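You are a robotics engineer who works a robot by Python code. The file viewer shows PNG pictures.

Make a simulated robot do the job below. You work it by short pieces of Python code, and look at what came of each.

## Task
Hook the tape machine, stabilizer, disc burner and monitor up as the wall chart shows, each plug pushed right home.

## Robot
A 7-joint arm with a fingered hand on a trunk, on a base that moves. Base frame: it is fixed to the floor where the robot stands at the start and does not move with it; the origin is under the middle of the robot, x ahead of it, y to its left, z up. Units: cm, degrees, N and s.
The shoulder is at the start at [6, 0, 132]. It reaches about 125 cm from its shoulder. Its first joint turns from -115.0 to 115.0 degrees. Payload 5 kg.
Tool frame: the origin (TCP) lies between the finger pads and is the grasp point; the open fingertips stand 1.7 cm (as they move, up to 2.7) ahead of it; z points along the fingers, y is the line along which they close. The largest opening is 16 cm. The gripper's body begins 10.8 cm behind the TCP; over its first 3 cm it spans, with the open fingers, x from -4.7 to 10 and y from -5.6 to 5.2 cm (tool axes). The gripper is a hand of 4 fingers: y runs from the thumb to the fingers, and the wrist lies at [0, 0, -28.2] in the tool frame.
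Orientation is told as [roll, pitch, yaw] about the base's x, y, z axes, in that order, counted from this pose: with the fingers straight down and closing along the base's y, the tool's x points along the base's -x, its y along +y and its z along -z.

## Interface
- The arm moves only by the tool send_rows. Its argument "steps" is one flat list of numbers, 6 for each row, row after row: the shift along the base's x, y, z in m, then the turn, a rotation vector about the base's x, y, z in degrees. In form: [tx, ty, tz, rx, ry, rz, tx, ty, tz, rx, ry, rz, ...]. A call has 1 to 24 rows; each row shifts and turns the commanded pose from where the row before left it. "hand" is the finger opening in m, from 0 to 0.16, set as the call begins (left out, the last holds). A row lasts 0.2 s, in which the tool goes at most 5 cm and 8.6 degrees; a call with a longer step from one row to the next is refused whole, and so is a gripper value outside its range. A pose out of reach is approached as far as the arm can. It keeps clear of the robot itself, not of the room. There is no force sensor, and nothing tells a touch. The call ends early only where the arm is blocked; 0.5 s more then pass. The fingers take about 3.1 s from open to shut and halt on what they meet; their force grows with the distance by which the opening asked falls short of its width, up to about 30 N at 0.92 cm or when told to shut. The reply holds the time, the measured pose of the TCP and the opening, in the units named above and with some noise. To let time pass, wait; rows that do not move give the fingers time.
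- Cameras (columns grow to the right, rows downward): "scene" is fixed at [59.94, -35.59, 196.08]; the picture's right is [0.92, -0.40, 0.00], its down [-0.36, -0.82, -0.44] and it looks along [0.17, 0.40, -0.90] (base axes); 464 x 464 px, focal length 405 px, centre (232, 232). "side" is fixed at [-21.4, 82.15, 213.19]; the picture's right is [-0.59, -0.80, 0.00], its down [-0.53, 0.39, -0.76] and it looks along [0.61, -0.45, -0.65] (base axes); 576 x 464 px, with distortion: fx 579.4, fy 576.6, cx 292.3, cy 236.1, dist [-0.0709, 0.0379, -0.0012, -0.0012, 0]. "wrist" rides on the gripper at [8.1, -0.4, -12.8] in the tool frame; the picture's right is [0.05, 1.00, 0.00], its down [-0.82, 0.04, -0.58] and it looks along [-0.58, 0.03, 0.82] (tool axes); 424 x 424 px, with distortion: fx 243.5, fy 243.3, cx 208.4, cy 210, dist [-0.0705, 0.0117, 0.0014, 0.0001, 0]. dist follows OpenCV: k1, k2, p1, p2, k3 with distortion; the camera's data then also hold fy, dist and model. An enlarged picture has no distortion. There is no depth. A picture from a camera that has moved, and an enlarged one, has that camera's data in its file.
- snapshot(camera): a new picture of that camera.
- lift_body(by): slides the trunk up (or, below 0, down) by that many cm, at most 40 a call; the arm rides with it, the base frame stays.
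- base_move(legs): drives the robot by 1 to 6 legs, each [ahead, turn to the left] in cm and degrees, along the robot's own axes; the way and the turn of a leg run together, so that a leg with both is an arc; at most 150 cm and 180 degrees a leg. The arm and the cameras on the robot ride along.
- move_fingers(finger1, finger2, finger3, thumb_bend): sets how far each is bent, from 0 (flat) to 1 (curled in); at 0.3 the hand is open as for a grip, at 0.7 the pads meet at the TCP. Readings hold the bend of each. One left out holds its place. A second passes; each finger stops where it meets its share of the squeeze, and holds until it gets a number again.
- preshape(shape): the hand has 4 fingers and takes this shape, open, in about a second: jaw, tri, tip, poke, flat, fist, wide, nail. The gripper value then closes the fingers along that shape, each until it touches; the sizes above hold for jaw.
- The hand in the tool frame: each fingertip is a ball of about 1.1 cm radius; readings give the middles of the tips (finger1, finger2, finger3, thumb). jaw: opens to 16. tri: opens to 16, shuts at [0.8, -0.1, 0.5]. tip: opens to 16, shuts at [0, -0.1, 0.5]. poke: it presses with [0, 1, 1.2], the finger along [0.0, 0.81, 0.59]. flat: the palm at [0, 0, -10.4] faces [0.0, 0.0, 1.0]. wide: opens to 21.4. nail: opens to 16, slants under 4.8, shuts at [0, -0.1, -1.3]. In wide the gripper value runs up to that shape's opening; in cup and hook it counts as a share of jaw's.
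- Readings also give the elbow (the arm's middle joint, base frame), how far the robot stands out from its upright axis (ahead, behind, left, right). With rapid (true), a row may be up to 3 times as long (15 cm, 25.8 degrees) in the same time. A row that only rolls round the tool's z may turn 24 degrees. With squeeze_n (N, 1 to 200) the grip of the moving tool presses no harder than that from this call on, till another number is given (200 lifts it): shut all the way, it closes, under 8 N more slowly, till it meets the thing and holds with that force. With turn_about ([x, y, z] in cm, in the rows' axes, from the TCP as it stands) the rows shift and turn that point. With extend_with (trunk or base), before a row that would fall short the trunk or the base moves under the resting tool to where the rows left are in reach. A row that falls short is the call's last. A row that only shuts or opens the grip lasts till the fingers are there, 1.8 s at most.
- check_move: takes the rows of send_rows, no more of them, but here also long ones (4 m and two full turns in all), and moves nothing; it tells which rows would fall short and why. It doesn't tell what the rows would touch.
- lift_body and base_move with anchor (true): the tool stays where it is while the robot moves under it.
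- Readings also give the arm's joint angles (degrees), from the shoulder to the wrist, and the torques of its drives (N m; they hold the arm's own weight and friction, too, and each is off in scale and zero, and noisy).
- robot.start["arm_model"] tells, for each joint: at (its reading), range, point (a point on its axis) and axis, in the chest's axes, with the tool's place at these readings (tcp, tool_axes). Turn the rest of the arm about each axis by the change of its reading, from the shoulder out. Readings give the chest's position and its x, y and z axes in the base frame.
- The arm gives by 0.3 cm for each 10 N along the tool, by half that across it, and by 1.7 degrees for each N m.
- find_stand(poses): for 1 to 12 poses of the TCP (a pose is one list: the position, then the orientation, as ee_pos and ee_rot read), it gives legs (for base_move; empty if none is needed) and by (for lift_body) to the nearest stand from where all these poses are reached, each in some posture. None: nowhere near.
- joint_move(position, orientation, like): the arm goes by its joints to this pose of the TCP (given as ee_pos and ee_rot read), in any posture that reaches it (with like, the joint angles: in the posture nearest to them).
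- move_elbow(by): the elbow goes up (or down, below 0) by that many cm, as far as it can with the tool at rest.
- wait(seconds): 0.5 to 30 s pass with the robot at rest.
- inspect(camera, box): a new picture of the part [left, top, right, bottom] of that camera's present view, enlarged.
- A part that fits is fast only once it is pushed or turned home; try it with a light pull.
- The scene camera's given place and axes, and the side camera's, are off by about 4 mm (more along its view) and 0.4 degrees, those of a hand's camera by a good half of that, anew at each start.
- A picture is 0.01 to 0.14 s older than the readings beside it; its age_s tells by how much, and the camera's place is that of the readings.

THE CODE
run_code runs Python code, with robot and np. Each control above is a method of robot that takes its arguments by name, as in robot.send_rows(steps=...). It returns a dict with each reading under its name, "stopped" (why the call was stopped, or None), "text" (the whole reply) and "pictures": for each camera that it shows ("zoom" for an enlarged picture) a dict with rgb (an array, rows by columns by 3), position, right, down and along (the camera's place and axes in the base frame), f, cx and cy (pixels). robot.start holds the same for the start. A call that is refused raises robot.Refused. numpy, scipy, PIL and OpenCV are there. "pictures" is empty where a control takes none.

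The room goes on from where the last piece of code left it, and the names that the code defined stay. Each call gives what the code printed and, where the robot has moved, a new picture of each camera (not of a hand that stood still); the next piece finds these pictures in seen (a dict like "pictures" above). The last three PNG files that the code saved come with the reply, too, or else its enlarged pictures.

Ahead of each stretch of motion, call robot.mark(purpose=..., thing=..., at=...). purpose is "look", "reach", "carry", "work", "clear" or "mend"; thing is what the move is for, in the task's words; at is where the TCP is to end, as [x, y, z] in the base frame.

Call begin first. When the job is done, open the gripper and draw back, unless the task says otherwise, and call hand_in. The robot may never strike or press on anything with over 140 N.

Request:
begin()

```text
The code runs in /workdir/runs/start0.
clock: 0.0
ee_pos: [63.99, 16.04, 119.82]
ee_rot: [0.2, 0.0, 0.0]
grip_width: 15.97
shape: jaw
bend: [0.3, 0.3, 0.3, 0.3]
fingertips: [[3.01, 8.95, 0.67], [-0.01, 8.99, 0.65], [-2.97, 9.02, 0.71], [0.01, -9.14, 0.4]]
joint angles: [0.2, 24.0, 19.2, 110.1, -10.4, 47.5, -65.5]
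joint torques: [0.74, -30.78, 2.67, -13.35, 0.01, 0.0, 0.01]
elbow: [29.77, 1.33, 175.85]
trunk travel left (down, up): [-67.5, 31.5]
robot x, y, heading: [0.05, 0.01, 0.2]
stands out: [70.6, 31.0, 35.0, 35.0]
chest position: [0.07, 0.01, 132.01]
chest axes: [[1.0, 0.0, -0.0001], [0.0, 1.0, -0.0001], [0.0001, 0.0001, 1.0]]
at 0 s; pictures: scene, wrist, side
```

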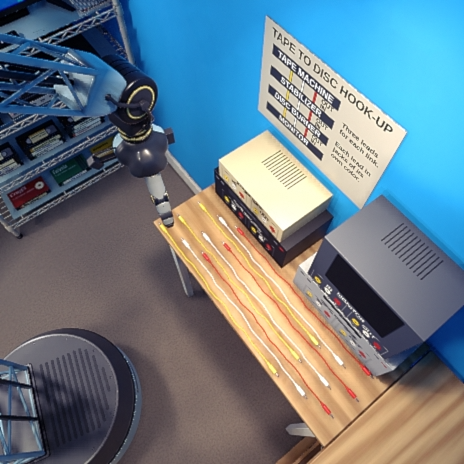

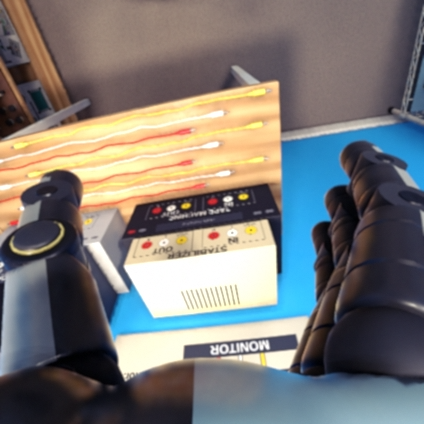

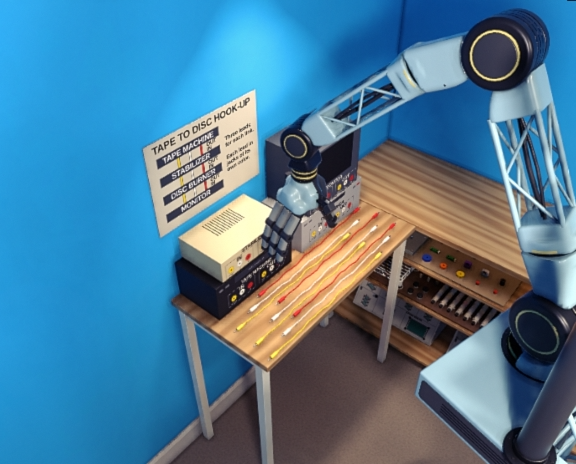

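```python
from PIL import Image
import cv2, json
print(robot.start.keys())
print(robot.start['arm_model'])
for k,v in robot.start['pictures'].items():
    print(k, {a:b for a,b in v.items() if a!='rgb'})
r=robot.inspect(camera='scene', box=[250,10,420,210])
print(r['text'])
r=robot.inspect(camera='side', box=[135,85,275,245])
r=robot.inspect(camera='scene', box=[150,130,340,320])
```

```text
dict_keys(['stopped', 'text', 'clock', 'ee_pos', 'ee_rot', 'grip_width', 'shape', 'bend', 'fingertips', 'joint angles', 'joint torques', 'elbow', 'trunk travel left (down, up)', 'robot x, y, heading', 'stands out', 'chest position', 'chest axes', 'pictures', 'arm_model'])
{'at': [0.17, 24.0, 19.17, 110.11, -10.35, 47.54, -65.53], 'range': [[-112.0, 112.0], [-18.0, 155.0], [-147.0, 147.0], [2.0, 147.0], [-164.0, 164.0], [-115.0, 115.0], [-172.0, 172.0]], 'point': [[5.99, -0.01, -9.99], [5.99, -0.02, 0.01], [12.08, -0.04, 13.69], [30.02, 1.33, 43.95], [42.86, 6.32, 37.14], [63.89, 15.93, 16.0], [63.89, 15.93, 9.0]], 'axis': [[0.0001, 0.0001, -1.0], [0.003, 1.0, 0.0001], [0.4066, -0.0013, 0.9136], [-0.2972, 0.9454, 0.1337], [0.6714, 0.3065, -0.6747], [-0.4143, 0.9101, 0.0011], [-0.0001, 0.0011, -1.0]], 'slides': [False, False, False, False, False, False, False], 'tcp': [63.89, 15.96, -12.17], 'tool_axes': [[-1.0, -0.0001, 0.0001], [-0.0001, 1.0, 0.0011], [-0.0001, 0.0011, -1.0]]}
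scene {'position': array([ 59.94, -35.59, 196.08]), 'right': array([ 0.9175, -0.3977,  0.    ]), 'down': array([-0.3574, -0.8244, -0.439 ]), 'along': array([ 0.1746,  0.4028, -0.8985]), 'f': 404.7, 'cx': 232.0, 'cy': 232.0, 'age_s': 0.049}
wrist {'position': array([ 55.74,  15.48, 132.59]), 'right': array([-0.0526,  0.9987,  0.0011]), 'down': array([0.8161, 0.0424, 0.5765]), 'along': array([ 0.5755,  0.0312, -0.8172]), 'f': 243.5, 'cx': 208.4, 'cy': 210.0, 'fy': 243.3, 'dist': array([-0.0705,  0.0117,  0.0014,  0.0001,  0.    ]), 'model': 'radial', 'age_s': 0.015}
side {'position': array([-21.4 ,  82.15, 213.19]), 'right': array([-0.5934, -0.8049,  0.    ]), 'down': array([-0.5258,  0.3877, -0.7571]), 'along': array([ 0.6094, -0.4493, -0.6532]), 'f': 579.4, 'cx': 292.3, 'cy': 236.1, 'fy': 576.6, 'dist': array([-0.0709,  0.0379, -0.0012, -0.0012,  0.    ]), 'model': 'radial', 'age_s': 0.103}
2.32 times; it has an f, cx and cy of its own
at 0 s; pictures: 002_zoom.png, 003_zoom.png, 004_zoom.png
```

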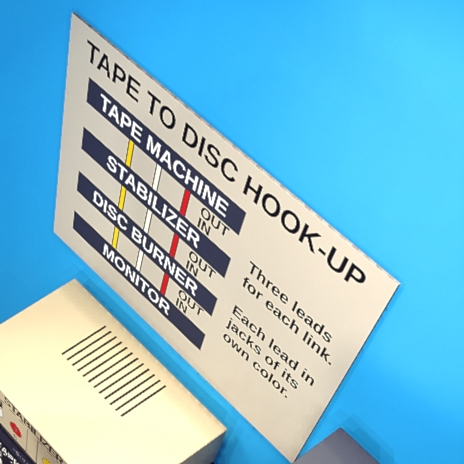

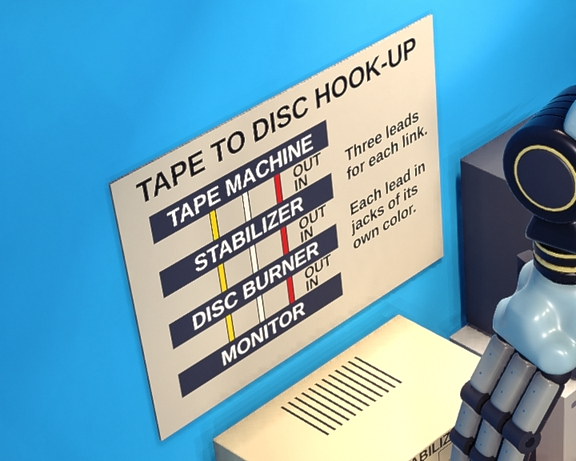

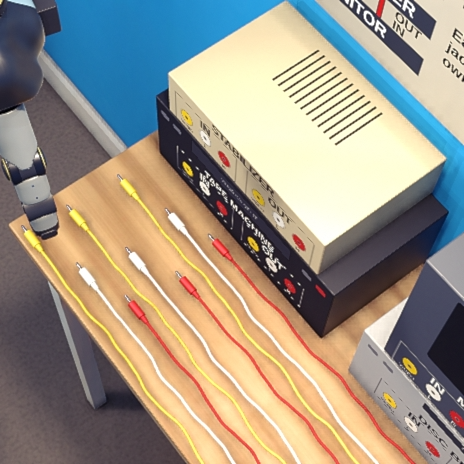

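```python
def save(pic,name,scale=1):
    im=Image.fromarray(np.asarray(pic['rgb']).astype(np.uint8))
    if scale!=1: im=im.resize((int(im.width*scale),int(im.height*scale)),Image.BICUBIC)
    im.save(name)
Z={}
def zoom(cam,box,name=None,scale=2):
    r=robot.inspect(camera=cam,box=box)
    p=r['pictures']['zoom']
    if name:
        Z[name]=p; save(p,name+'.png',scale)
    return p
zoom('scene',[205,160,305,270],'s_left')
zoom('scene',[285,255,405,390],'s_right')
zoom('scene',[255,320,385,440],'s_plugsR')
```

```text
at 0 s; pictures: s_left.png, s_right.png, s_plugsR.png
```

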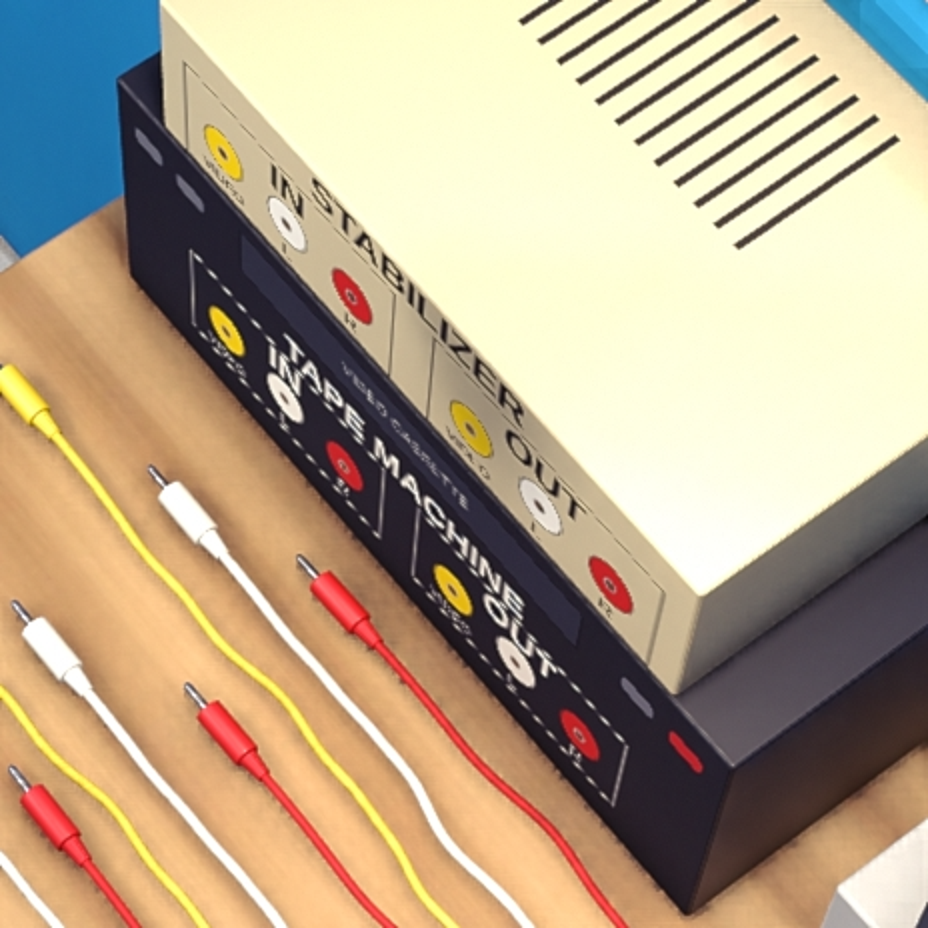

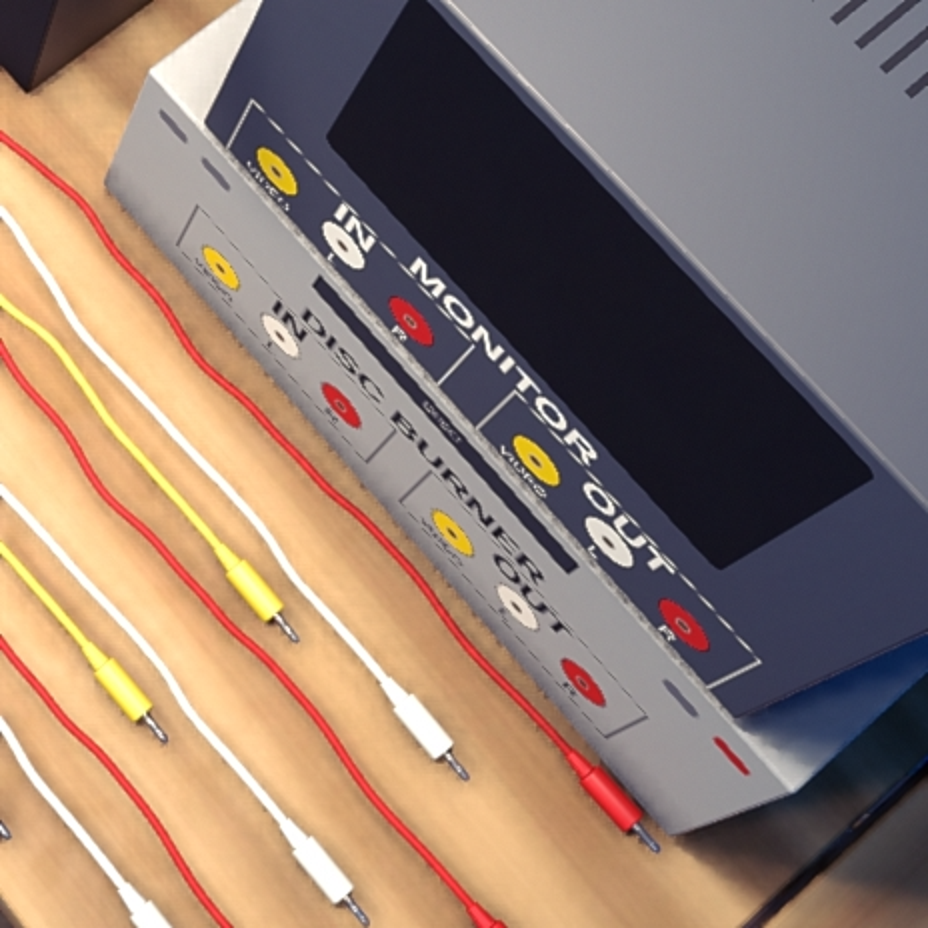

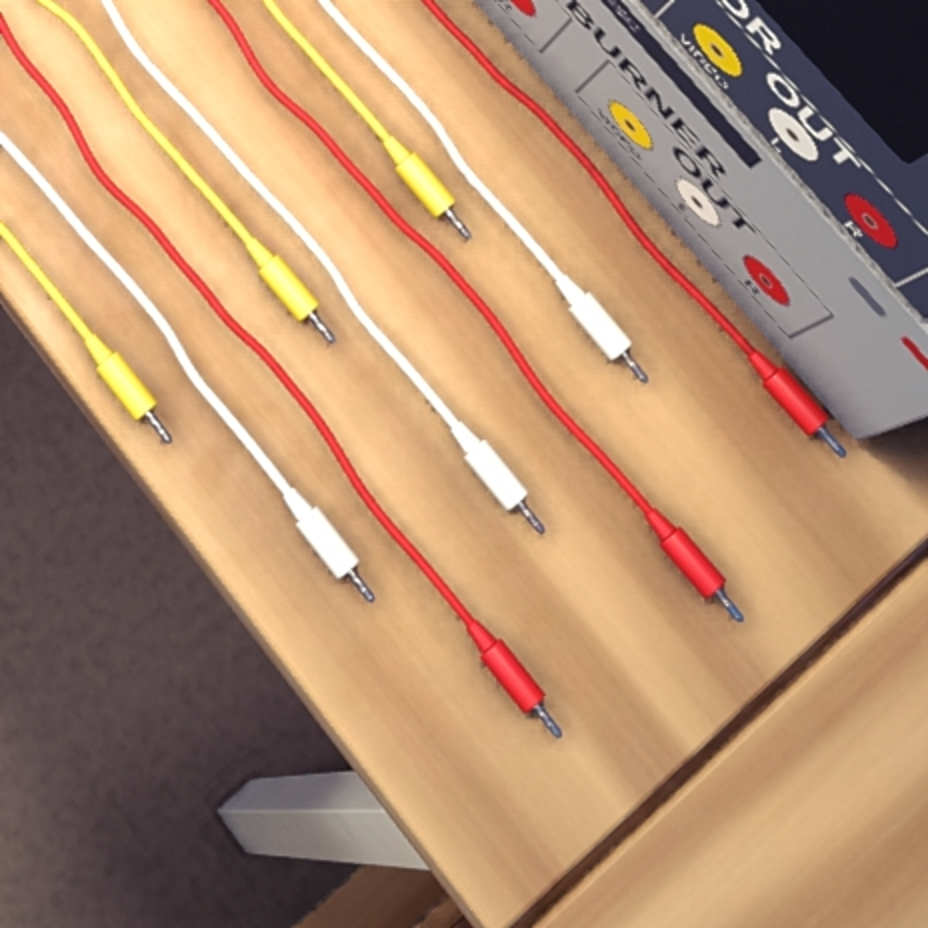

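```python
zoom('side',[190,230,310,370],'d_left')
zoom('side',[280,160,410,280],'d_right')
zoom('wrist',[110,70,300,260],'w_left')
```

```text
at 0 s; pictures: d_left.png, d_right.png, w_left.png
```

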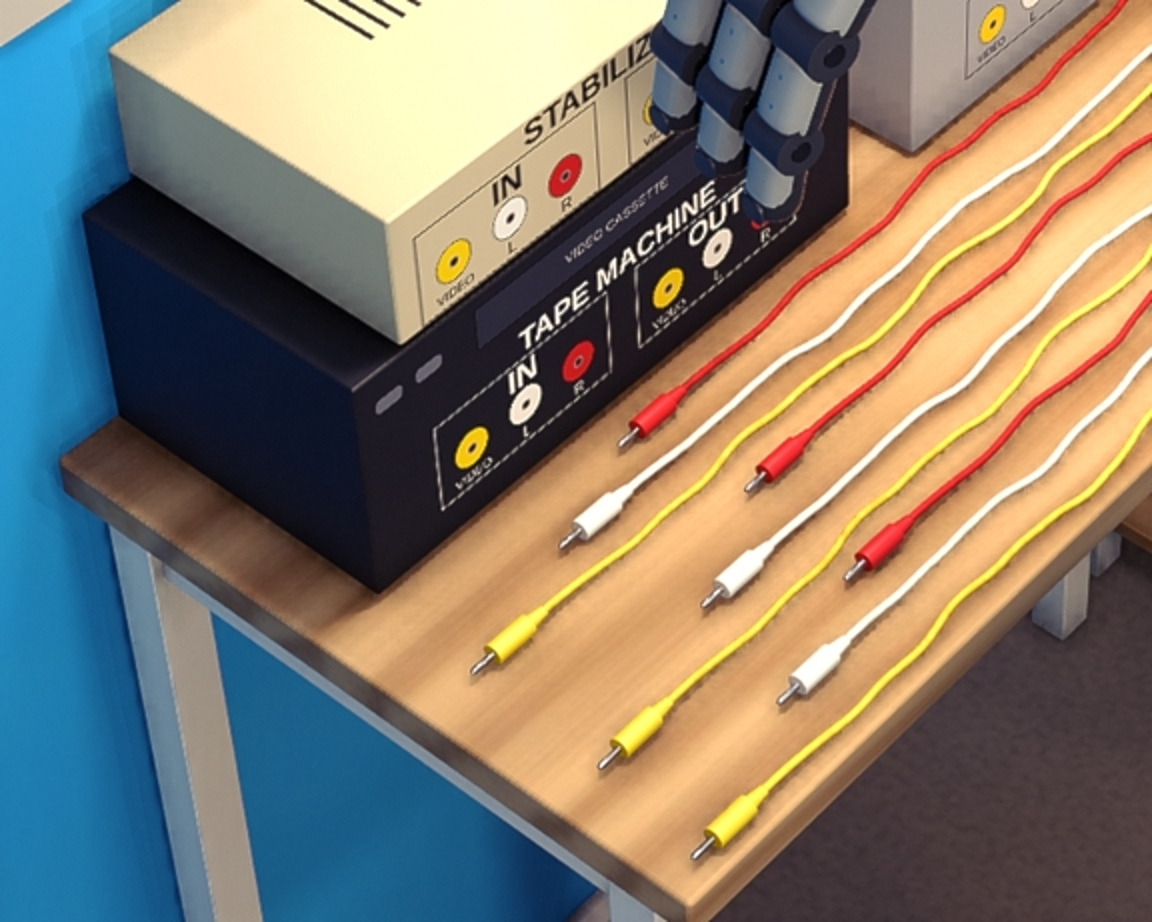

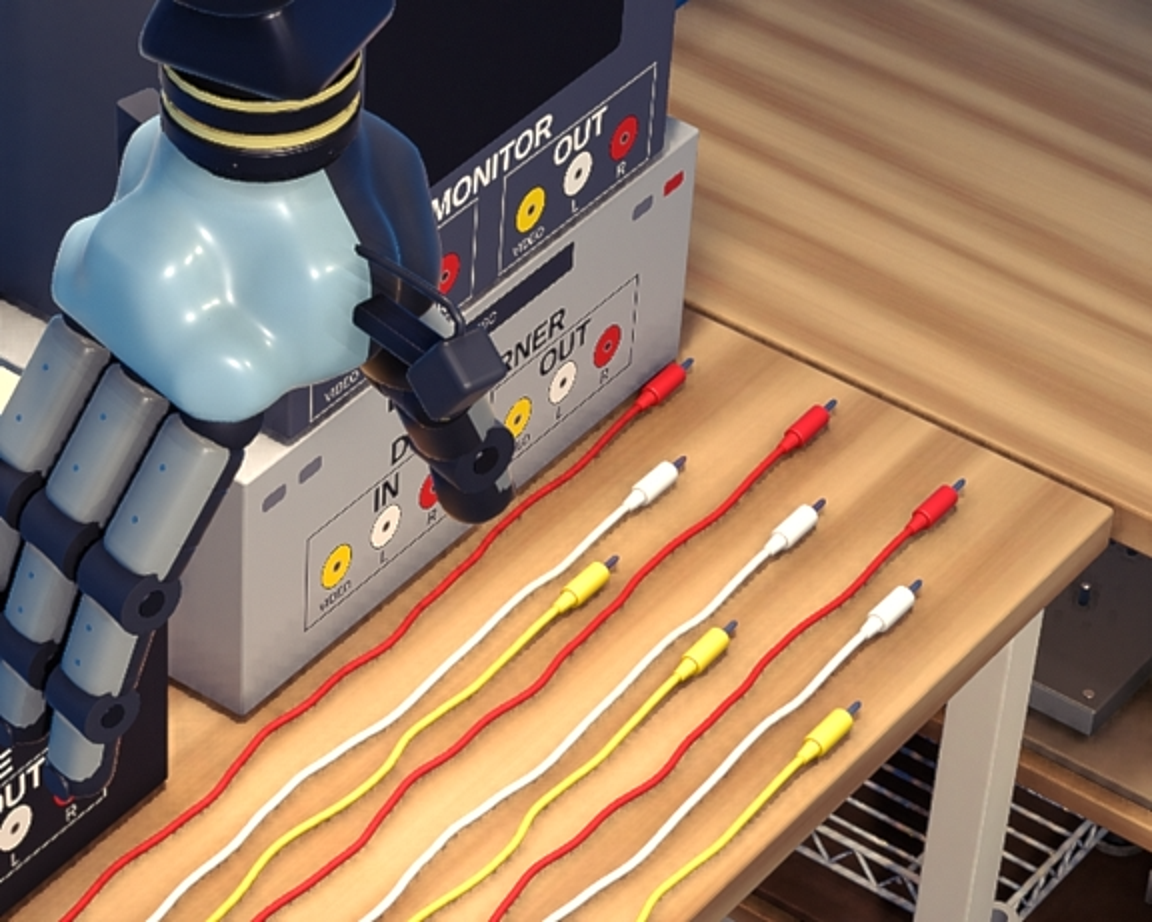

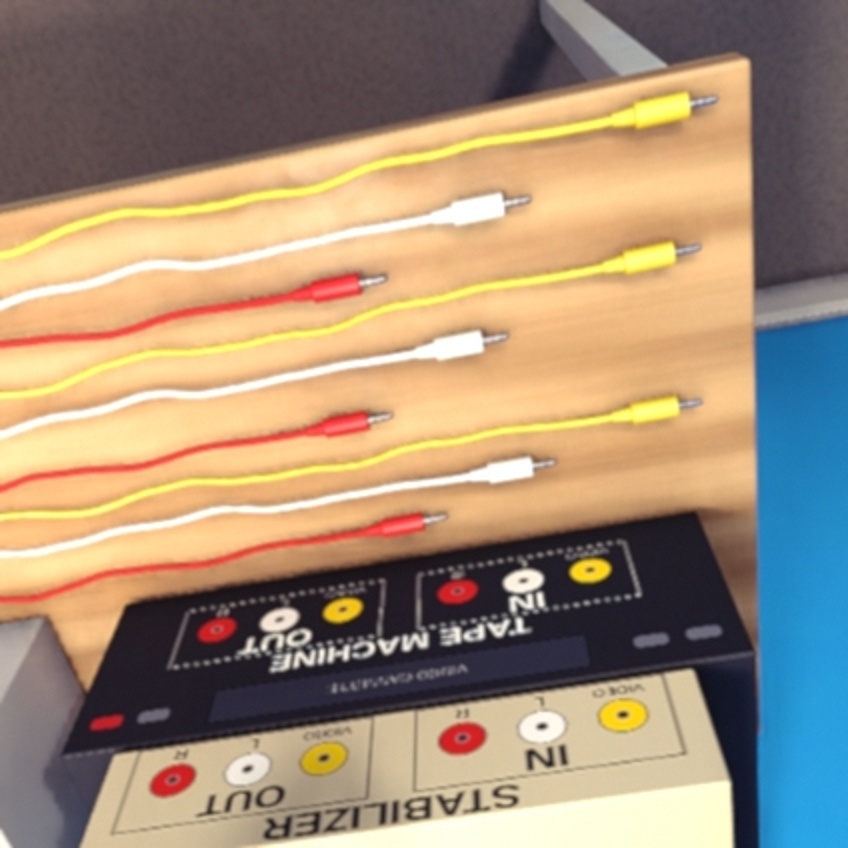

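```python
def ray(p,u,v,scale=1):
    # u,v in a picture saved with scale (pixel-corner convention)
    u=u/scale; v=v/scale
    fx=p['f']; fy=p.get('fy',fx)
    x=(u-p['cx'])/fx; y=(v-p['cy'])/fy
    if 'dist' in p and p['dist'] is not None:
        xy=cv2.undistortPoints(np.array([[[x,y]]],float),np.eye(3),np.array(p['dist'],float))[0,0]; x,y=xy
    d=x*np.array(p['right'])+y*np.array(p['down'])+np.array(p['along'])
    return np.array(p['position'],float), d/np.linalg.norm(d)
def proj(p,X):
    X=np.atleast_2d(X)-np.array(p['position'])
    z=X@p['along']; x=X@p['right']/z; y=X@p['down']/z
    if 'dist' in p and p['dist'] is not None:
        k1,k2,p1,p2,k3=p['dist']; r2=x*x+y*y; s=1+k1*r2+k2*r2*r2+k3*r2**3
        x,y=x*s+2*p1*x*y+p2*(r2+2*x*x), y*s+p1*(r2+2*y*y)+2*p2*x*y
    return np.stack([x*p['f']+p['cx'], y*p.get('fy',p['f'])+p['cy']],-1)
def tri(rays):
    A=np.zeros((3,3)); b=np.zeros(3)
    for o,d in rays:
        M=np.eye(3)-np.outer(d,d); A+=M; b+=M@o
    X=np.linalg.solve(A,b)
    return X,[round(float(np.linalg.norm(np.cross(X-o,d))),2) for o,d in rays]
np.set_printoptions(precision=2,suppress=True,linewidth=160)
for k,p in Z.items(): print(k,{a:b for a,b in p.items() if a!='rgb'},p['rgb'].shape)
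obs={
'TI_Y':[('s_left',226,332),('d_left',471,447),('w_left',590,570)],
'TI_R':[('s_left',343,465),('d_left',578,361),('w_left',457,591)],
'TO_Y':[('s_left',452,589),('d_left',667,288),('w_left',343,609)],
'TO_W':[('s_left',514,661),('d_left',717,248),('w_left',280,619)],
'TO_R':[('s_left',579,734),('w_left',217,629)],
'SI_Y':[('s_left',222,152),('d_left',453,261),('w_left',623,715)],
'SI_R':[('s_left',351,296),('d_left',565,176),('w_left',462,738)],
'SO_R':[('s_left',610,584),('w_left',172,779)],
'BI_Y':[('s_right',220,268),('d_right',337,566)],
'BO_Y':[('s_right',452,533),('d_right',517,417)],
'BO_R':[('s_right',583,682),('d_right',607,346)],
'MO_Y':[('s_right',536,461),('d_right',530,209)],
'MO_R':[('s_right',683,624),('d_right',624,137)],
'tipL_r1':[('s_left',299,557),('d_left',620,446),('w_left',446,517)],
'tipL_w1':[('s_left',150,467),('d_left',560,547),('w_left',554,463)],
'tipL_r3':[('s_left',11,768),('d_left',846,580),('w_left',386,279)],
'tipR_r1':[('s_plugsR',843,455),('d_right',690,360)],
'tipR_r3':[('s_plugsR',559,736),('d_right',962,481)],
'tipR_y3':[('s_plugsR',169,441),('d_right',858,703)],
'tapeBL':[('s_left',131,275),('d_left',378,592),('w_left',698,513)],
'tapeBR':[('s_left',688,912),('d_left',848,207),('w_left',128,604)],
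'burnBL':[('s_right',106,185),('d_right',243,716)],
}
for k,o in obs.items():
    print(k,*tri([ray(Z[n],u,v,2) for n,u,v in o]))
```

```text
s_left {'position': array([ 59.94, -35.59, 196.08]), 'right': array([ 0.92, -0.4 ,  0.  ]), 'down': array([-0.36, -0.82, -0.44]), 'along': array([ 0.17,  0.4 , -0.9 ]), 'f': 1707.1, 'cx': 135.0, 'cy': 303.7, 'age_s': 0.049} (464, 464, 3)
s_right {'position': array([ 59.94, -35.59, 196.08]), 'right': array([ 0.92, -0.4 ,  0.  ]), 'down': array([-0.36, -0.82, -0.44]), 'along': array([ 0.17,  0.4 , -0.9 ]), 'f': 1391.0, 'cx': -156.4, 'cy': -79.1, 'age_s': 0.049} (464, 464, 3)
s_plugsR {'position': array([ 59.94, -35.59, 196.08]), 'right': array([ 0.92, -0.4 ,  0.  ]), 'down': array([-0.36, -0.82, -0.44]), 'along': array([ 0.17,  0.4 , -0.9 ]), 'f': 1444.5, 'cx': -82.1, 'cy': -296.2, 'age_s': 0.049} (464, 464, 3)
d_left {'position': array([-21.4 ,  82.15, 213.19]), 'right': array([-0.59, -0.8 ,  0.  ]), 'down': array([-0.53,  0.39, -0.76]), 'along': array([ 0.61, -0.45, -0.65]), 'f': 1886.2, 'cx': 426.2, 'cy': 19.9, 'age_s': 0.103} (461, 576, 3)
d_right {'position': array([-21.4 ,  82.15, 213.19]), 'right': array([-0.59, -0.8 ,  0.  ]), 'down': array([-0.53,  0.39, -0.76]), 'along': array([ 0.61, -0.45, -0.65]), 'f': 2204.9, 'cx': 86.4, 'cy': 292.1, 'age_s': 0.103} (461, 576, 3)
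w_left {'position': array([ 55.74,  15.48, 132.59]), 'right': array([-0.05,  1.  ,  0.  ]), 'down': array([0.82, 0.04, 0.58]), 'along': array([ 0.58,  0.03, -0.82]), 'f': 524.0, 'cx': 219.7, 'cy': 314.0, 'age_s': 0.015} (424, 424, 3)
TI_Y [84.78 25.28 85.44] [0.27, 0.35, 0.22]
TI_R [86.44 18.31 85.5 ] [0.23, 0.33, 0.22]
TO_Y [88.   12.16 85.45] [0.23, 0.36, 0.18]
TO_W [88.82  8.67 85.48] [0.24, 0.35, 0.14]
TO_R [89.5   5.06 85.58] [0.05, 0.05]
SI_Y [84.78 25.32 97.39] [0.23, 0.31, 0.24]
SI_R [86.49 18.34 97.37] [0.21, 0.31, 0.2]
SO_R [89.53  5.06 97.44] [0.02, 0.02]
BI_Y [ 94.1  -12.45  85.42] [0.33, 0.33]
BO_Y [ 97.38 -25.66  85.51] [0.38, 0.38]
BO_R [ 99.14 -32.63  85.39] [0.36, 0.36]
MO_Y [ 97.46 -25.68  97.3 ] [0.37, 0.37]
MO_R [ 99.15 -32.64  97.37] [0.36, 0.36]
tipL_r1 [84.39 17.58 81.02] [0.24, 0.28, 0.16]
tipL_w1 [80.74 23.32 81.01] [0.27, 0.31, 0.26]
tipL_r3 [71.27 13.87 81.01] [0.31, 0.26, 0.16]
tipR_r1 [100.02 -39.16  80.97] [0.41, 0.41]
tipR_r3 [ 85.38 -43.28  81.06] [0.43, 0.43]
tipR_y3 [ 76.89 -28.61  81.08] [0.39, 0.39]
tapeBL [83.35 31.61 81.05] [0.28, 0.27, 0.17]
tapeBR [91.43 -1.03 80.87] [0.16, 0.24, 0.09]
burnBL [92.73 -6.21 80.77] [0.31, 0.31]
at 0 s; pictures: none, as the robot has not moved
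```

```python
import time
CAM={k:{a:b for a,b in v.items() if a!='rgb'} for k,v in robot.start['pictures'].items()}
SZ={'scene':(464,464),'side':(576,464),'wrist':(424,424)}
def zoom_at(cam,X,mag=6,name=None,scale=2,camd=None):
    c=camd or CAM[cam]
    u,v=proj(c,X)[0]
    W,H=SZ[cam]; w=W/mag; h=H/mag
    l=min(max(u-w/2,0),W-w); t=min(max(v-h/2,0),H-h)
    return zoom(cam,[int(round(l)),int(round(t)),int(round(l+w)),int(round(t+h))],name,scale)
p=zoom_at('scene',[98,-33,83],6,'a'); print(p['f'],p['rgb'].shape)
p=zoom_at('side',[64,22,121],6,'b'); print(p['f'],p['rgb'].shape)
p=zoom_at('scene',[64,8,122],5,'c'); print(p['f'],p['rgb'].shape)
```

```text
2438.7 (464, 464, 3)
3446.3 (461, 576, 3)
2019.1 (464, 464, 3)
at 0 s; pictures: a.png, b.png, c.png
```

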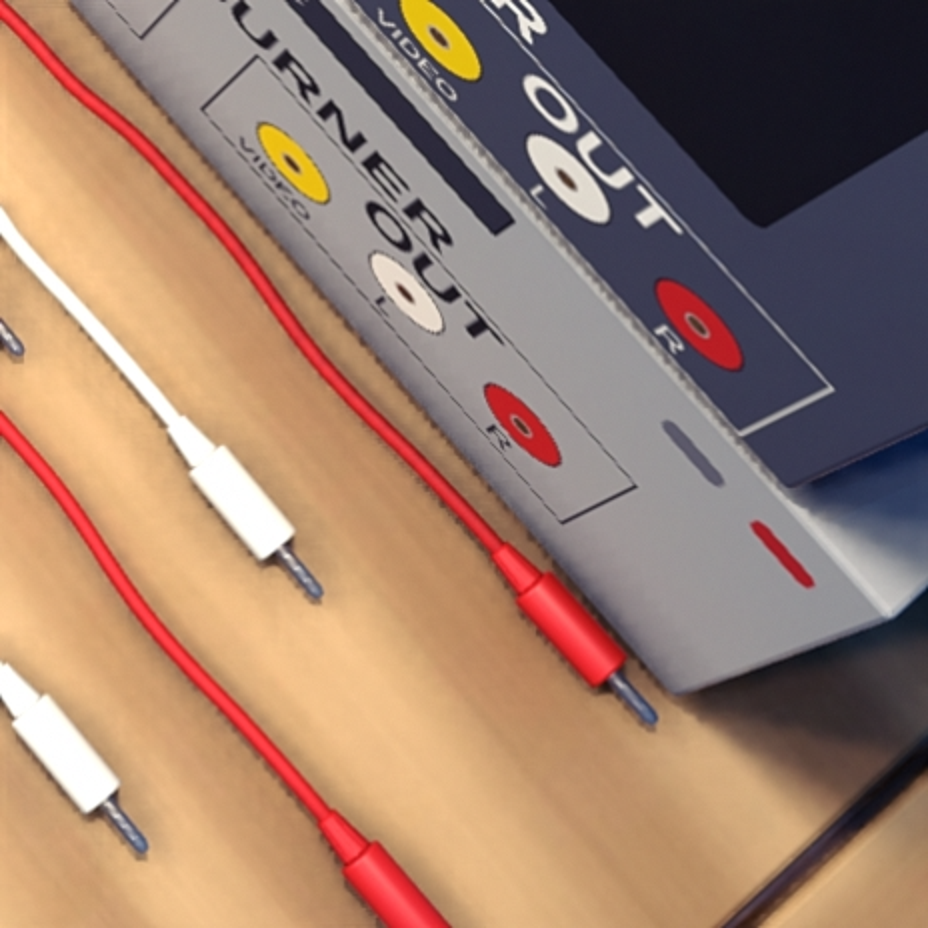

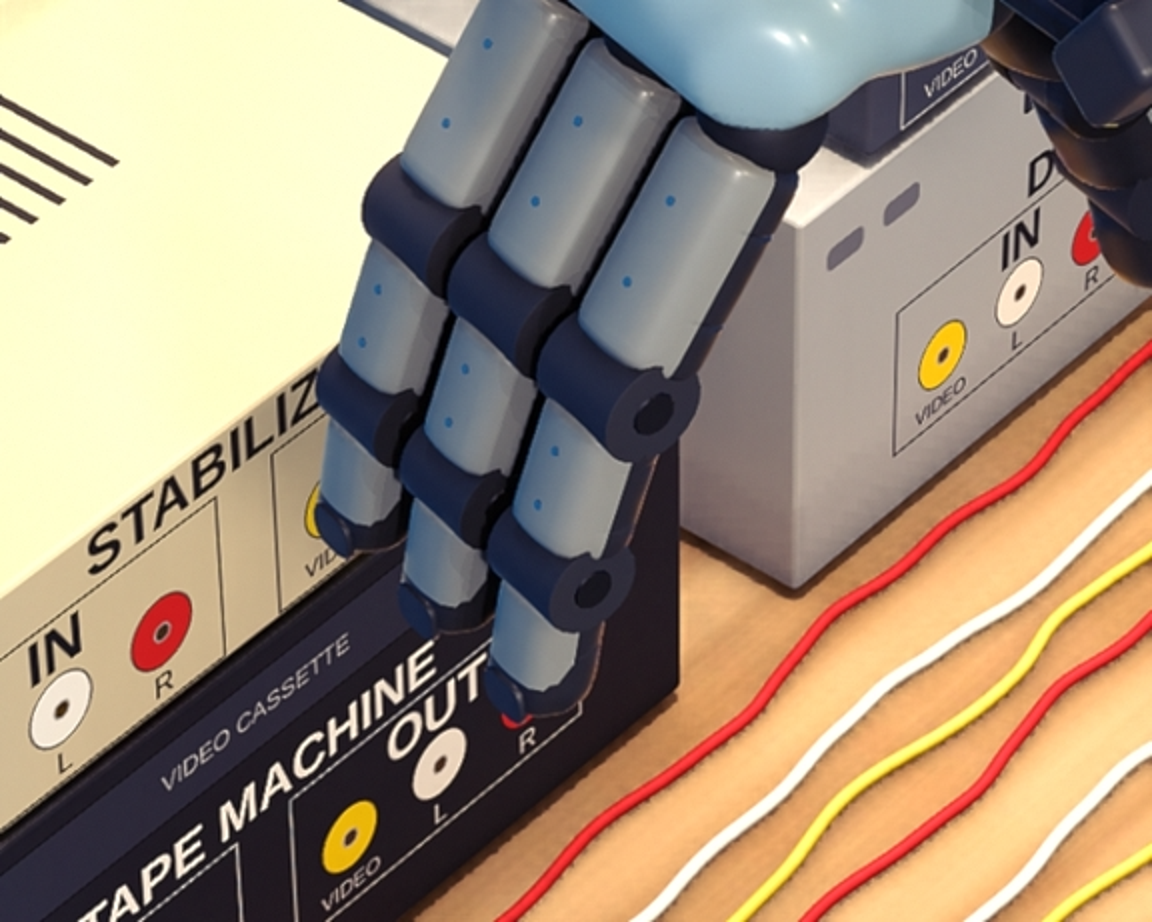

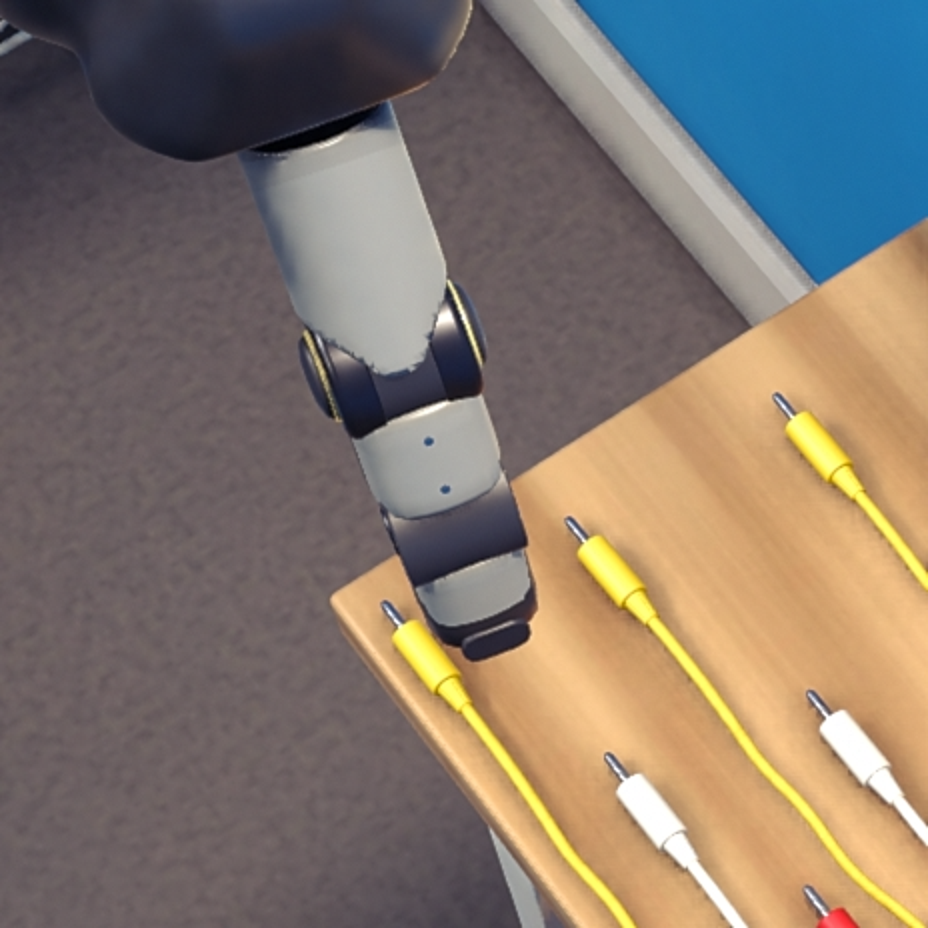

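```python
from scipy.spatial.transform import Rotation as Rot
from scipy.optimize import least_squares
from scipy import ndimage as ndi
TH=np.radians(13.6); U0=88.27; ZT=80.45
def frame():
    global U,V,W_,RT
    U=np.array([np.cos(TH),np.sin(TH),0]); V=np.array([-np.sin(TH),np.cos(TH),0]); W_=np.array([0,0,1.])
    RT=np.stack([U,V,W_],1)
frame()
def B(p):  # table (u,v,h) -> base
    p=np.asarray(p,float); return (p+np.array([U0,0,ZT]))@RT.T
def T(X):
    return np.asarray(X,float)@RT-np.array([U0,0,ZT])
JK={}
for nm,v0,h in [('TI',4.65,5),('TO',-8.87,5),('SI',4.65,16.95),('SO',-8.87,16.95),('BI',-34.22,5),('BO',-47.8,5),('MI',-34.22,16.9),('MO',-47.8,16.9)]:
    for i,c in enumerate('YWR'): JK[nm+c]=np.array([0,v0-3.6*i,h])
def sample(p,X):
    sh=X.shape[:-1]
    uv=proj(p,X.reshape(-1,3)).reshape(sh+(2,)).astype(np.float32)-0.5
    return cv2.remap(np.asarray(p['rgb']).astype(np.uint8),uv[...,0],uv[...,1],cv2.INTER_CUBIC,borderMode=cv2.BORDER_CONSTANT)
def panel_patch(p,c,half=2.0,res=0.02):
    a=np.arange(-half+res/2,half,res)
    vv,hh=np.meshgrid(c[1]-a,c[2]-a)
    return sample(p,B(np.stack([np.full_like(vv,c[0]),vv,hh],-1)))
JP={}
for cam in ['scene','side','wrist']:
    for k,c in JK.items():
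        u,v=proj(CAM[cam],B(c))[0]
        if cam=='wrist' and k[0] in 'BM': continue
        JP[cam,k]=zoom_at(cam,B(c),6)
rows=[]
for cam in ['scene','side','wrist']:
    for grp in (['TI','TO','SI','SO'],['BI','BO','MI','MO']):
        if (cam,grp[0]+'Y') not in JP: continue
        rows.append(np.hstack([panel_patch(JP[cam,g+c],JK[g+c],2.0,0.04) for g in grp for c in 'YWR']))
Image.fromarray(np.vstack(rows)).save('a.png')
```

```text
at 0 s; pictures: a.png
```

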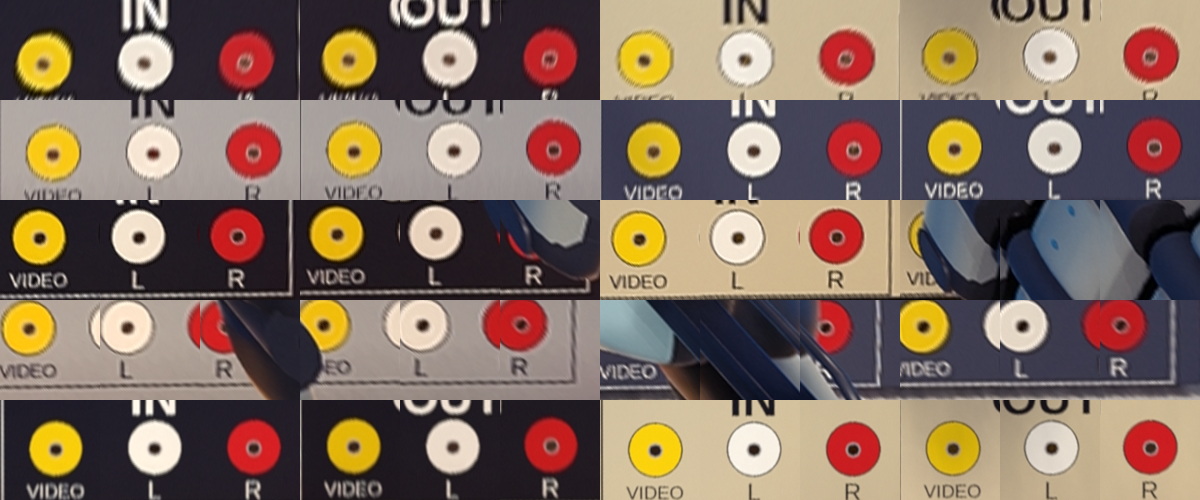

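```python
def ring_fit(p,c,R=1.09,search=1.2,res=0.02,dbg=False):
    half=R+search+0.4
    P=panel_patch(p,c,half,res).astype(np.float32)
    G=cv2.GaussianBlur(P,(0,0),1.5)
    gx=cv2.Sobel(G,cv2.CV_32F,1,0,ksize=3); gy=cv2.Sobel(G,cv2.CV_32F,0,1,ksize=3)
    n=P.shape[0]; Rp=R/res
    k=int(Rp+5); yy,xx=np.mgrid[-k:k+1,-k:k+1]; rr=np.hypot(xx,yy)+1e-9
    w=np.exp(-0.5*((rr-Rp)/1.8)**2).astype(np.float32)
    S=0
    for ch in range(3):
        S=S+(cv2.filter2D(gx[...,ch],-1,(w*xx/rr).astype(np.float32))+cv2.filter2D(gy[...,ch],-1,(w*yy/rr).astype(np.float32)))**2
    m=int(search/res); c0=n//2
    sub=S[c0-m:c0+m,c0-m:c0+m]; iy,ix=np.unravel_index(sub.argmax(),sub.shape); cx=ix+c0-m; cy=iy+c0-m
    ang=np.linspace(0,2*np.pi,120,endpoint=False); r=Rp
    for it in range(3):
        rs=np.arange(r-9,r+9,0.25)
        X=cx+np.cos(ang)[:,None]*rs; Y=cy+np.sin(ang)[:,None]*rs
        pr=cv2.remap(G,X.astype(np.float32),Y.astype(np.float32),cv2.INTER_LINEAR)
        inner=np.median(pr[:,:4].reshape(-1,3),0)
        outer=np.median(pr[:,-4:].reshape(-1,3),0)
        d=inner-outer; t=((pr-outer)@d)/(d@d)
        ok=(np.abs(t[:,:4].mean(1)-1)<0.35)&(np.abs(t[:,-4:].mean(1))<0.35)
        e=np.array([rs[np.argmax(tt<0.5)] for tt in t])
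        ex=cx+np.cos(ang)*e; ey=cy+np.sin(ang)*e
        if ok.sum()<20: return None
        f=least_squares(lambda q:np.hypot(ex[ok]-q[0],ey[ok]-q[1])-q[2],[cx,cy,r],loss='soft_l1',f_scale=0.7)
        cx,cy,r=f.x
    out=np.array([c[0],c[1]-((cx+0.5)*res-half),c[2]-((cy+0.5)*res-half)])
    return out,r*res,ok.mean(),np.median(np.abs(f.fun))*res
OBS=[]
bad={('side','TOR'),('side','SOY'),('side','SOW'),('side','SOR'),('side','BIR'),('side','MIY'),('side','MIW'),('side','MIR')}
for (cam,k),p in JP.items():
    if (cam,k) in bad: continue
    f=ring_fit(p,JK[k])
    if f is None: print(cam,k,None); continue
    OBS.append((cam,k,p,proj(p,B(f[0]))[0]))
    print(cam,k,f[0]-JK[k],np.round(f[1:],3))
```

```text
scene TIY [ 0.    0.23 -0.49] [1.09 1.   0.02]
scene TIW [ 0.    0.18 -0.45] [1.09 1.   0.02]
scene TIR [ 0.    0.15 -0.42] [1.09 0.99 0.02]
scene TOY [ 0.    0.02 -0.34] [1.09 1.   0.01]
scene TOW [ 0.   -0.01 -0.32] [1.09 0.99 0.02]
scene TOR [ 0.   -0.02 -0.29] [1.08 1.   0.02]
scene SIY [ 0.    0.19 -0.37] [1.12 1.   0.01]
scene SIW [ 0.    0.16 -0.33] [1.01 1.   0.01]
scene SIR [ 0.    0.12 -0.31] [1.11 1.   0.01]
scene SOY [ 0.   -0.01 -0.25] [1.12 1.   0.01]
scene SOW [ 0.   -0.04 -0.22] [1.03 1.   0.01]
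scene SOR [ 0.   -0.05 -0.2 ] [1.1  1.   0.01]
scene BIY [ 0.   -0.13 -0.12] [1.05 1.   0.01]
scene BIW [ 0.   -0.14 -0.07] [1.03 1.   0.01]
scene BIR [ 0.   -0.15 -0.04] [1.1  1.   0.01]
scene BOY [ 0.   -0.17  0.01] [1.06 1.   0.01]
scene BOW [ 0.   -0.16  0.04] [1.03 1.   0.01]
scene BOR [ 0.   -0.15  0.08] [1.09 1.   0.01]
scene MIY [ 0.   -0.16  0.01] [1.07 1.   0.01]
scene MIW [ 0.   -0.16  0.03] [1.07 1.   0.01]
scene MIR [ 0.   -0.17  0.06] [1.07 1.   0.01]
scene MOY [ 0.   -0.19  0.11] [1.07 1.   0.01]
scene MOW [ 0.   -0.18  0.15] [1.07 1.   0.01]
scene MOR [ 0.   -0.18  0.18] [1.06 1.   0.01]
side TIY [0.   0.44 0.5 ] [1.06 1.   0.01]
side TIW [0.   0.47 0.54] [1.06 1.   0.01]
side TIR [0.   0.51 0.57] [1.06 1.   0.01]
side TOY [0.   0.53 0.65] [1.06 1.   0.01]
side TOW [0.   0.58 0.69] [1.06 1.   0.01]
side SIY [0.   0.45 0.44] [1.09 1.   0.01]
side SIW [0.   0.5  0.51] [1.   1.   0.01]
side SIR [0.   0.54 0.53] [1.1  1.   0.01]
side BIY [0.   0.87 0.87] [1.04 1.   0.01]
side BIW [0.   0.94 0.92] [1.   1.   0.01]
side BOY [0.   1.09 1.03] [1.01 0.71 0.  ]
side BOW [0.   1.13 1.02] [1.   1.   0.01]
side BOR [0.   1.2  1.05] [1.1  1.   0.01]
side MOY [0.   1.11 0.96] [1.04 1.   0.01]
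side MOW [0.   1.15 0.98] [1.04 1.   0.  ]
side MOR [0.   1.22 1.02] [1.04 1.   0.  ]
wrist TIY [ 0.   -0.23  0.05] [1.07 1.   0.01]
wrist TIW [ 0.   -0.19  0.1 ] [1.07 1.   0.01]
wrist TIR [ 0.   -0.16  0.11] [1.07 1.   0.01]
wrist TOY [ 0.   -0.15  0.16] [1.07 1.   0.01]
wrist TOW [ 0.   -0.12  0.14] [1.07 1.   0.01]
wrist TOR [ 0.   -0.04  0.19] [1.06 1.   0.01]
wrist SIY [ 0.   -0.22 -0.  ] [1.06 1.   0.  ]
wrist SIW [ 0.   -0.16  0.03] [1.01 1.   0.01]
wrist SIR [ 0.   -0.13  0.03] [1.09 1.   0.  ]
wrist SOY [ 0.   -0.12  0.06] [1.07 1.   0.  ]
wrist SOW [ 0.   -0.07  0.08] [1.01 1.   0.01]
wrist SOR [ 0.   -0.01  0.11] [1.08 1.   0.01]
at 0 s; pictures: none, as the robot has not moved
```

```python
DEL={c:np.zeros(6) for c in ['scene','side','wrist']}   # corrections in the camera's own axes: shift (cm), turn (rad)
def corr(p,cam,d=None):
    d=DEL[cam] if d is None else d
    R=np.stack([p['right'],p['down'],p['along']],1)
    u_,_,vt=np.linalg.svd(R); R=u_@vt
    q=dict(p); q['position']=np.array(p['position'])+R@d[:3]
    R2=R@Rot.from_rotvec(d[3:]).as_matrix()
    q['right'],q['down'],q['along']=R2[:,0],R2[:,1],R2[:,2]
    return q
def layout(g):
    th,u0,vL,vR,io,sp,zl,zs,zm=g
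    Uu=np.array([np.cos(th),np.sin(th),0]); Vv=np.array([-np.sin(th),np.cos(th),0])
    out={}
    for nm,v0,z in [('TI',vL,zl),('TO',vL-io,zl),('SI',vL,zs),('SO',vL-io,zs),('BI',vR,zl),('BO',vR-io,zl),('MI',vR,zm),('MO',vR-io,zm)]:
        for i,c in enumerate('YWR'): out[nm+c]=u0*Uu+(v0-sp*i)*Vv+np.array([0,0,z])
    return out
cams=['scene','side','wrist']
def prior(d,cam):
    s=0.55 if cam=='wrist' else 1
    return np.r_[d[:2]/(0.25*s),d[2]/(0.5*s),d[3:]/np.radians(0.25*s)]
def res(x):
    L=layout(x[18:27]); r=[]
    for cam,k,p,uv in OBS:
        i=cams.index(cam); q=corr(p,cam,x[6*i:6*i+6])
        dist=np.linalg.norm(L[k]-q['position'])
        r+=list((proj(q,L[k])[0]-uv)/p['f']*dist/0.012)
    for i,c in enumerate(cams): r+=list(prior(x[6*i:6*i+6],c))
    return np.array(r)
x0=np.r_[np.zeros(18),TH,U0,4.65,-34.22,13.55,3.6,85.45,97.4,97.4]
f=least_squares(res,x0,loss='soft_l1',x_scale='jac')
C=np.linalg.inv(f.jac.T@f.jac); sd=np.sqrt(np.diag(C))
for i,c in enumerate(cams): print(c,f.x[6*i:6*i+3],np.degrees(f.x[6*i+3:6*i+6]),sd[6*i:6*i+3],np.degrees(sd[6*i+3:6*i+6]))
print(np.degrees(f.x[18]),f.x[19:],np.degrees(sd[18]),sd[19:]); print(np.std(f.fun[:-18]),f.fun[-18:])
for i,c in enumerate(cams): DEL[c]=f.x[6*i:6*i+6].copy()
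GEO=f.x[18:27].copy(); TH,U0=GEO[:2]; ZT=GEO[6]-5; frame()
JK={k:T(v) for k,v in layout(GEO).items()}
def table_patch(p,u0,u1,v0,v1,h=0.55,res=0.04):
    # up = toward the panel, left = +v
    vv,uu=np.meshgrid(np.arange(v1-res/2,v0,-res),np.arange(u1-res/2,u0,-res))
    return sample(p,B(np.stack([uu,vv,np.full_like(uu,h)],-1)))
def cz(cam,Xt,mag=6,name=None,scale=2):
    c=CAM[cam] if cam!='wrist' else {a:b for a,b in robot.snapshot(camera='wrist')['pictures']['wrist'].items() if a!='rgb'}
    return corr(zoom_at(cam,B(Xt),mag,name,scale,camd=c),cam)
def grid(im,u0,u1,v0,v1,res,step=5):
    im=np.ascontiguousarray(im)
    for v in np.arange(np.ceil(v0/step)*step,v1,step):
        x=int((v1-v)/res); cv2.line(im,(x,0),(x,8),(0,255,255),1); cv2.putText(im,'%g'%v,(x-10,22),0,0.45,(0,255,255),1)
        for u in np.arange(np.ceil(u0/step)*step,u1,step):
            y=int((u1-u)/res); cv2.drawMarker(im,(x,y),(0,90,255),cv2.MARKER_CROSS,6,1)
    for u in np.arange(np.ceil(u0/step)*step,u1,step):
        y=int((u1-u)/res); cv2.putText(im,'%g'%u,(2,y+4),0,0.45,(0,90,255),1)
    return im
pL=cz('scene',[-11,2,0],3.5); pR=cz('scene',[-11,-53,0],3.5)
Image.fromarray(grid(table_patch(pL,-24,2,-14,16,res=0.03),-24,2,-14,16,0.03)).save('a.png')
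Image.fromarray(grid(table_patch(pR,-24,2,-68,-38,res=0.03),-24,2,-68,-38,0.03)).save('b.png')
```

```text
scene [ 0.16 -0.16  0.48] [-0.06  0.12  0.03] [0.22 0.16 0.32] [0.03 0.05 0.09]
side [ 0.04 -0.12 -0.15] [-0.11  0.08  0.14] [0.2  0.19 0.49] [0.05 0.07 0.07]
wrist [-0.01 -0.07 -0.06] [-0.06  0.09  0.07] [0.12 0.14 0.23] [0.07 0.07 0.08]
13.74616291628624 [ 88.59   4.31 -34.67  13.6    3.6   85.05  97.04  97.03] 0.10099477660378438 [0.21 0.16 0.22 0.05 0.01 0.31 0.28 0.28]
0.4460547261613278 [ 0.65 -0.62  0.97 -0.26  0.49  0.11  0.16 -0.47 -0.31 -0.42  0.32  0.56 -0.05 -0.53 -0.2  -0.44  0.66  0.52]
at 0 s; pictures: a.png, b.png
```

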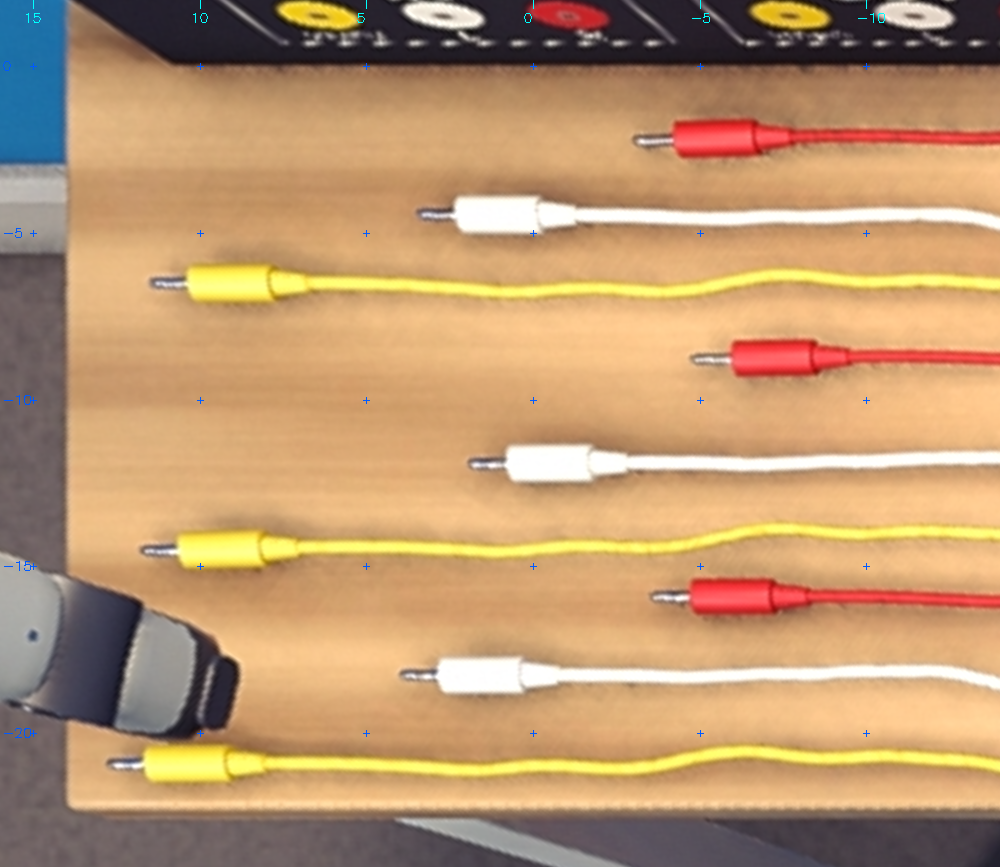

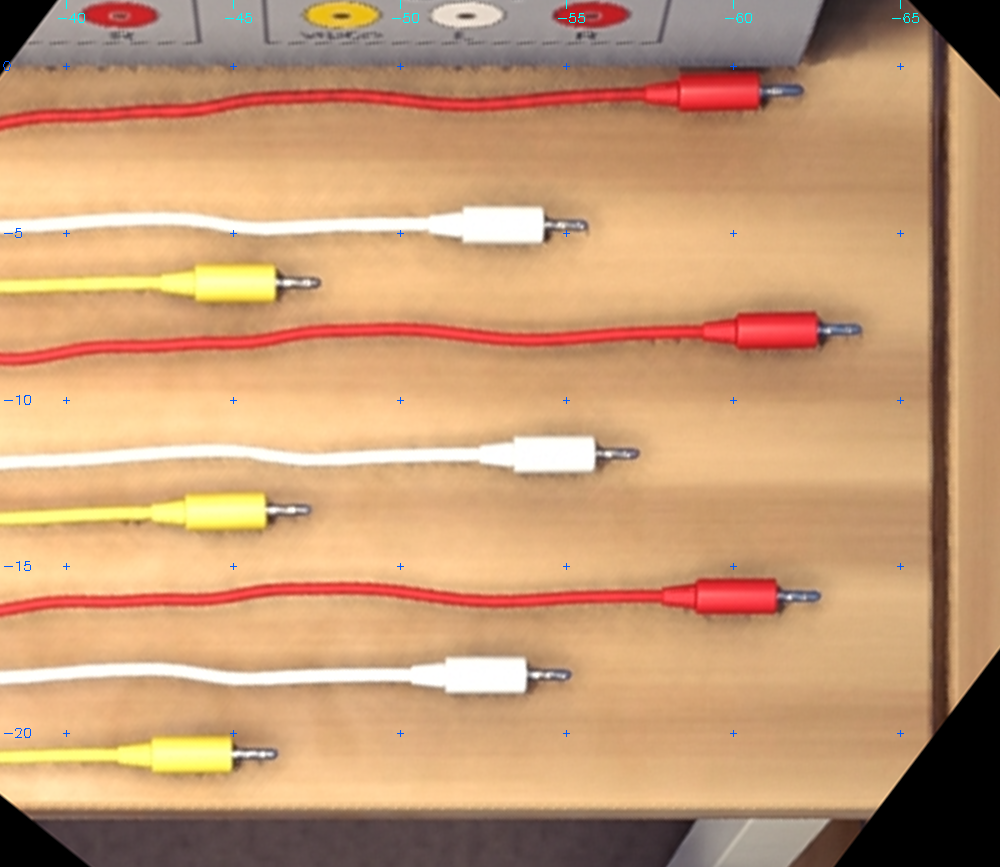

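```python
robot.mark(purpose='reach',thing='plug of the first lead',at=[64,16,120])
r=robot.move_fingers(finger1=1.0,finger2=0.6,finger3=1.0,thumb_bend=0.6)
print(r['text'])
LAST=r
p=zoom_at('side',[64,16,126],4,'a'); p=zoom_at('scene',[64,16,126],4,'b')
```

```text
clock: 1.3
ee_pos: [63.99, 16.04, 119.82]
ee_rot: [0.1, 0.0, 0.0]
grip_width: 8.59
shape: fingers
bend: [0.56, 0.51, 0.56, 0.6]
fingertips: [[2.98, 3.43, 1.33], [0.05, 4.53, 1.33], [-3.08, 3.51, 1.3], [-0.03, -6.08, 1.19]]
joint angles: [0.2, 24.0, 19.2, 110.1, -10.4, 47.5, -65.5]
joint torques: [0.51, -30.56, 3.02, -13.47, -0.03, 0.07, -0.02]
elbow: [29.77, 1.33, 175.85]
trunk travel left (down, up): [-67.5, 31.5]
robot x, y, heading: [0.05, 0.01, 0.2]
stands out: [70.6, 31.0, 35.0, 35.0]
chest position: [0.07, 0.01, 132.01]
chest axes: [[1.0, 0.0, -0.0001], [0.0, 1.0, -0.0001], [0.0001, 0.0001, 1.0]]
at 1 s; pictures: scene, wrist, side, a.png, b.png
```

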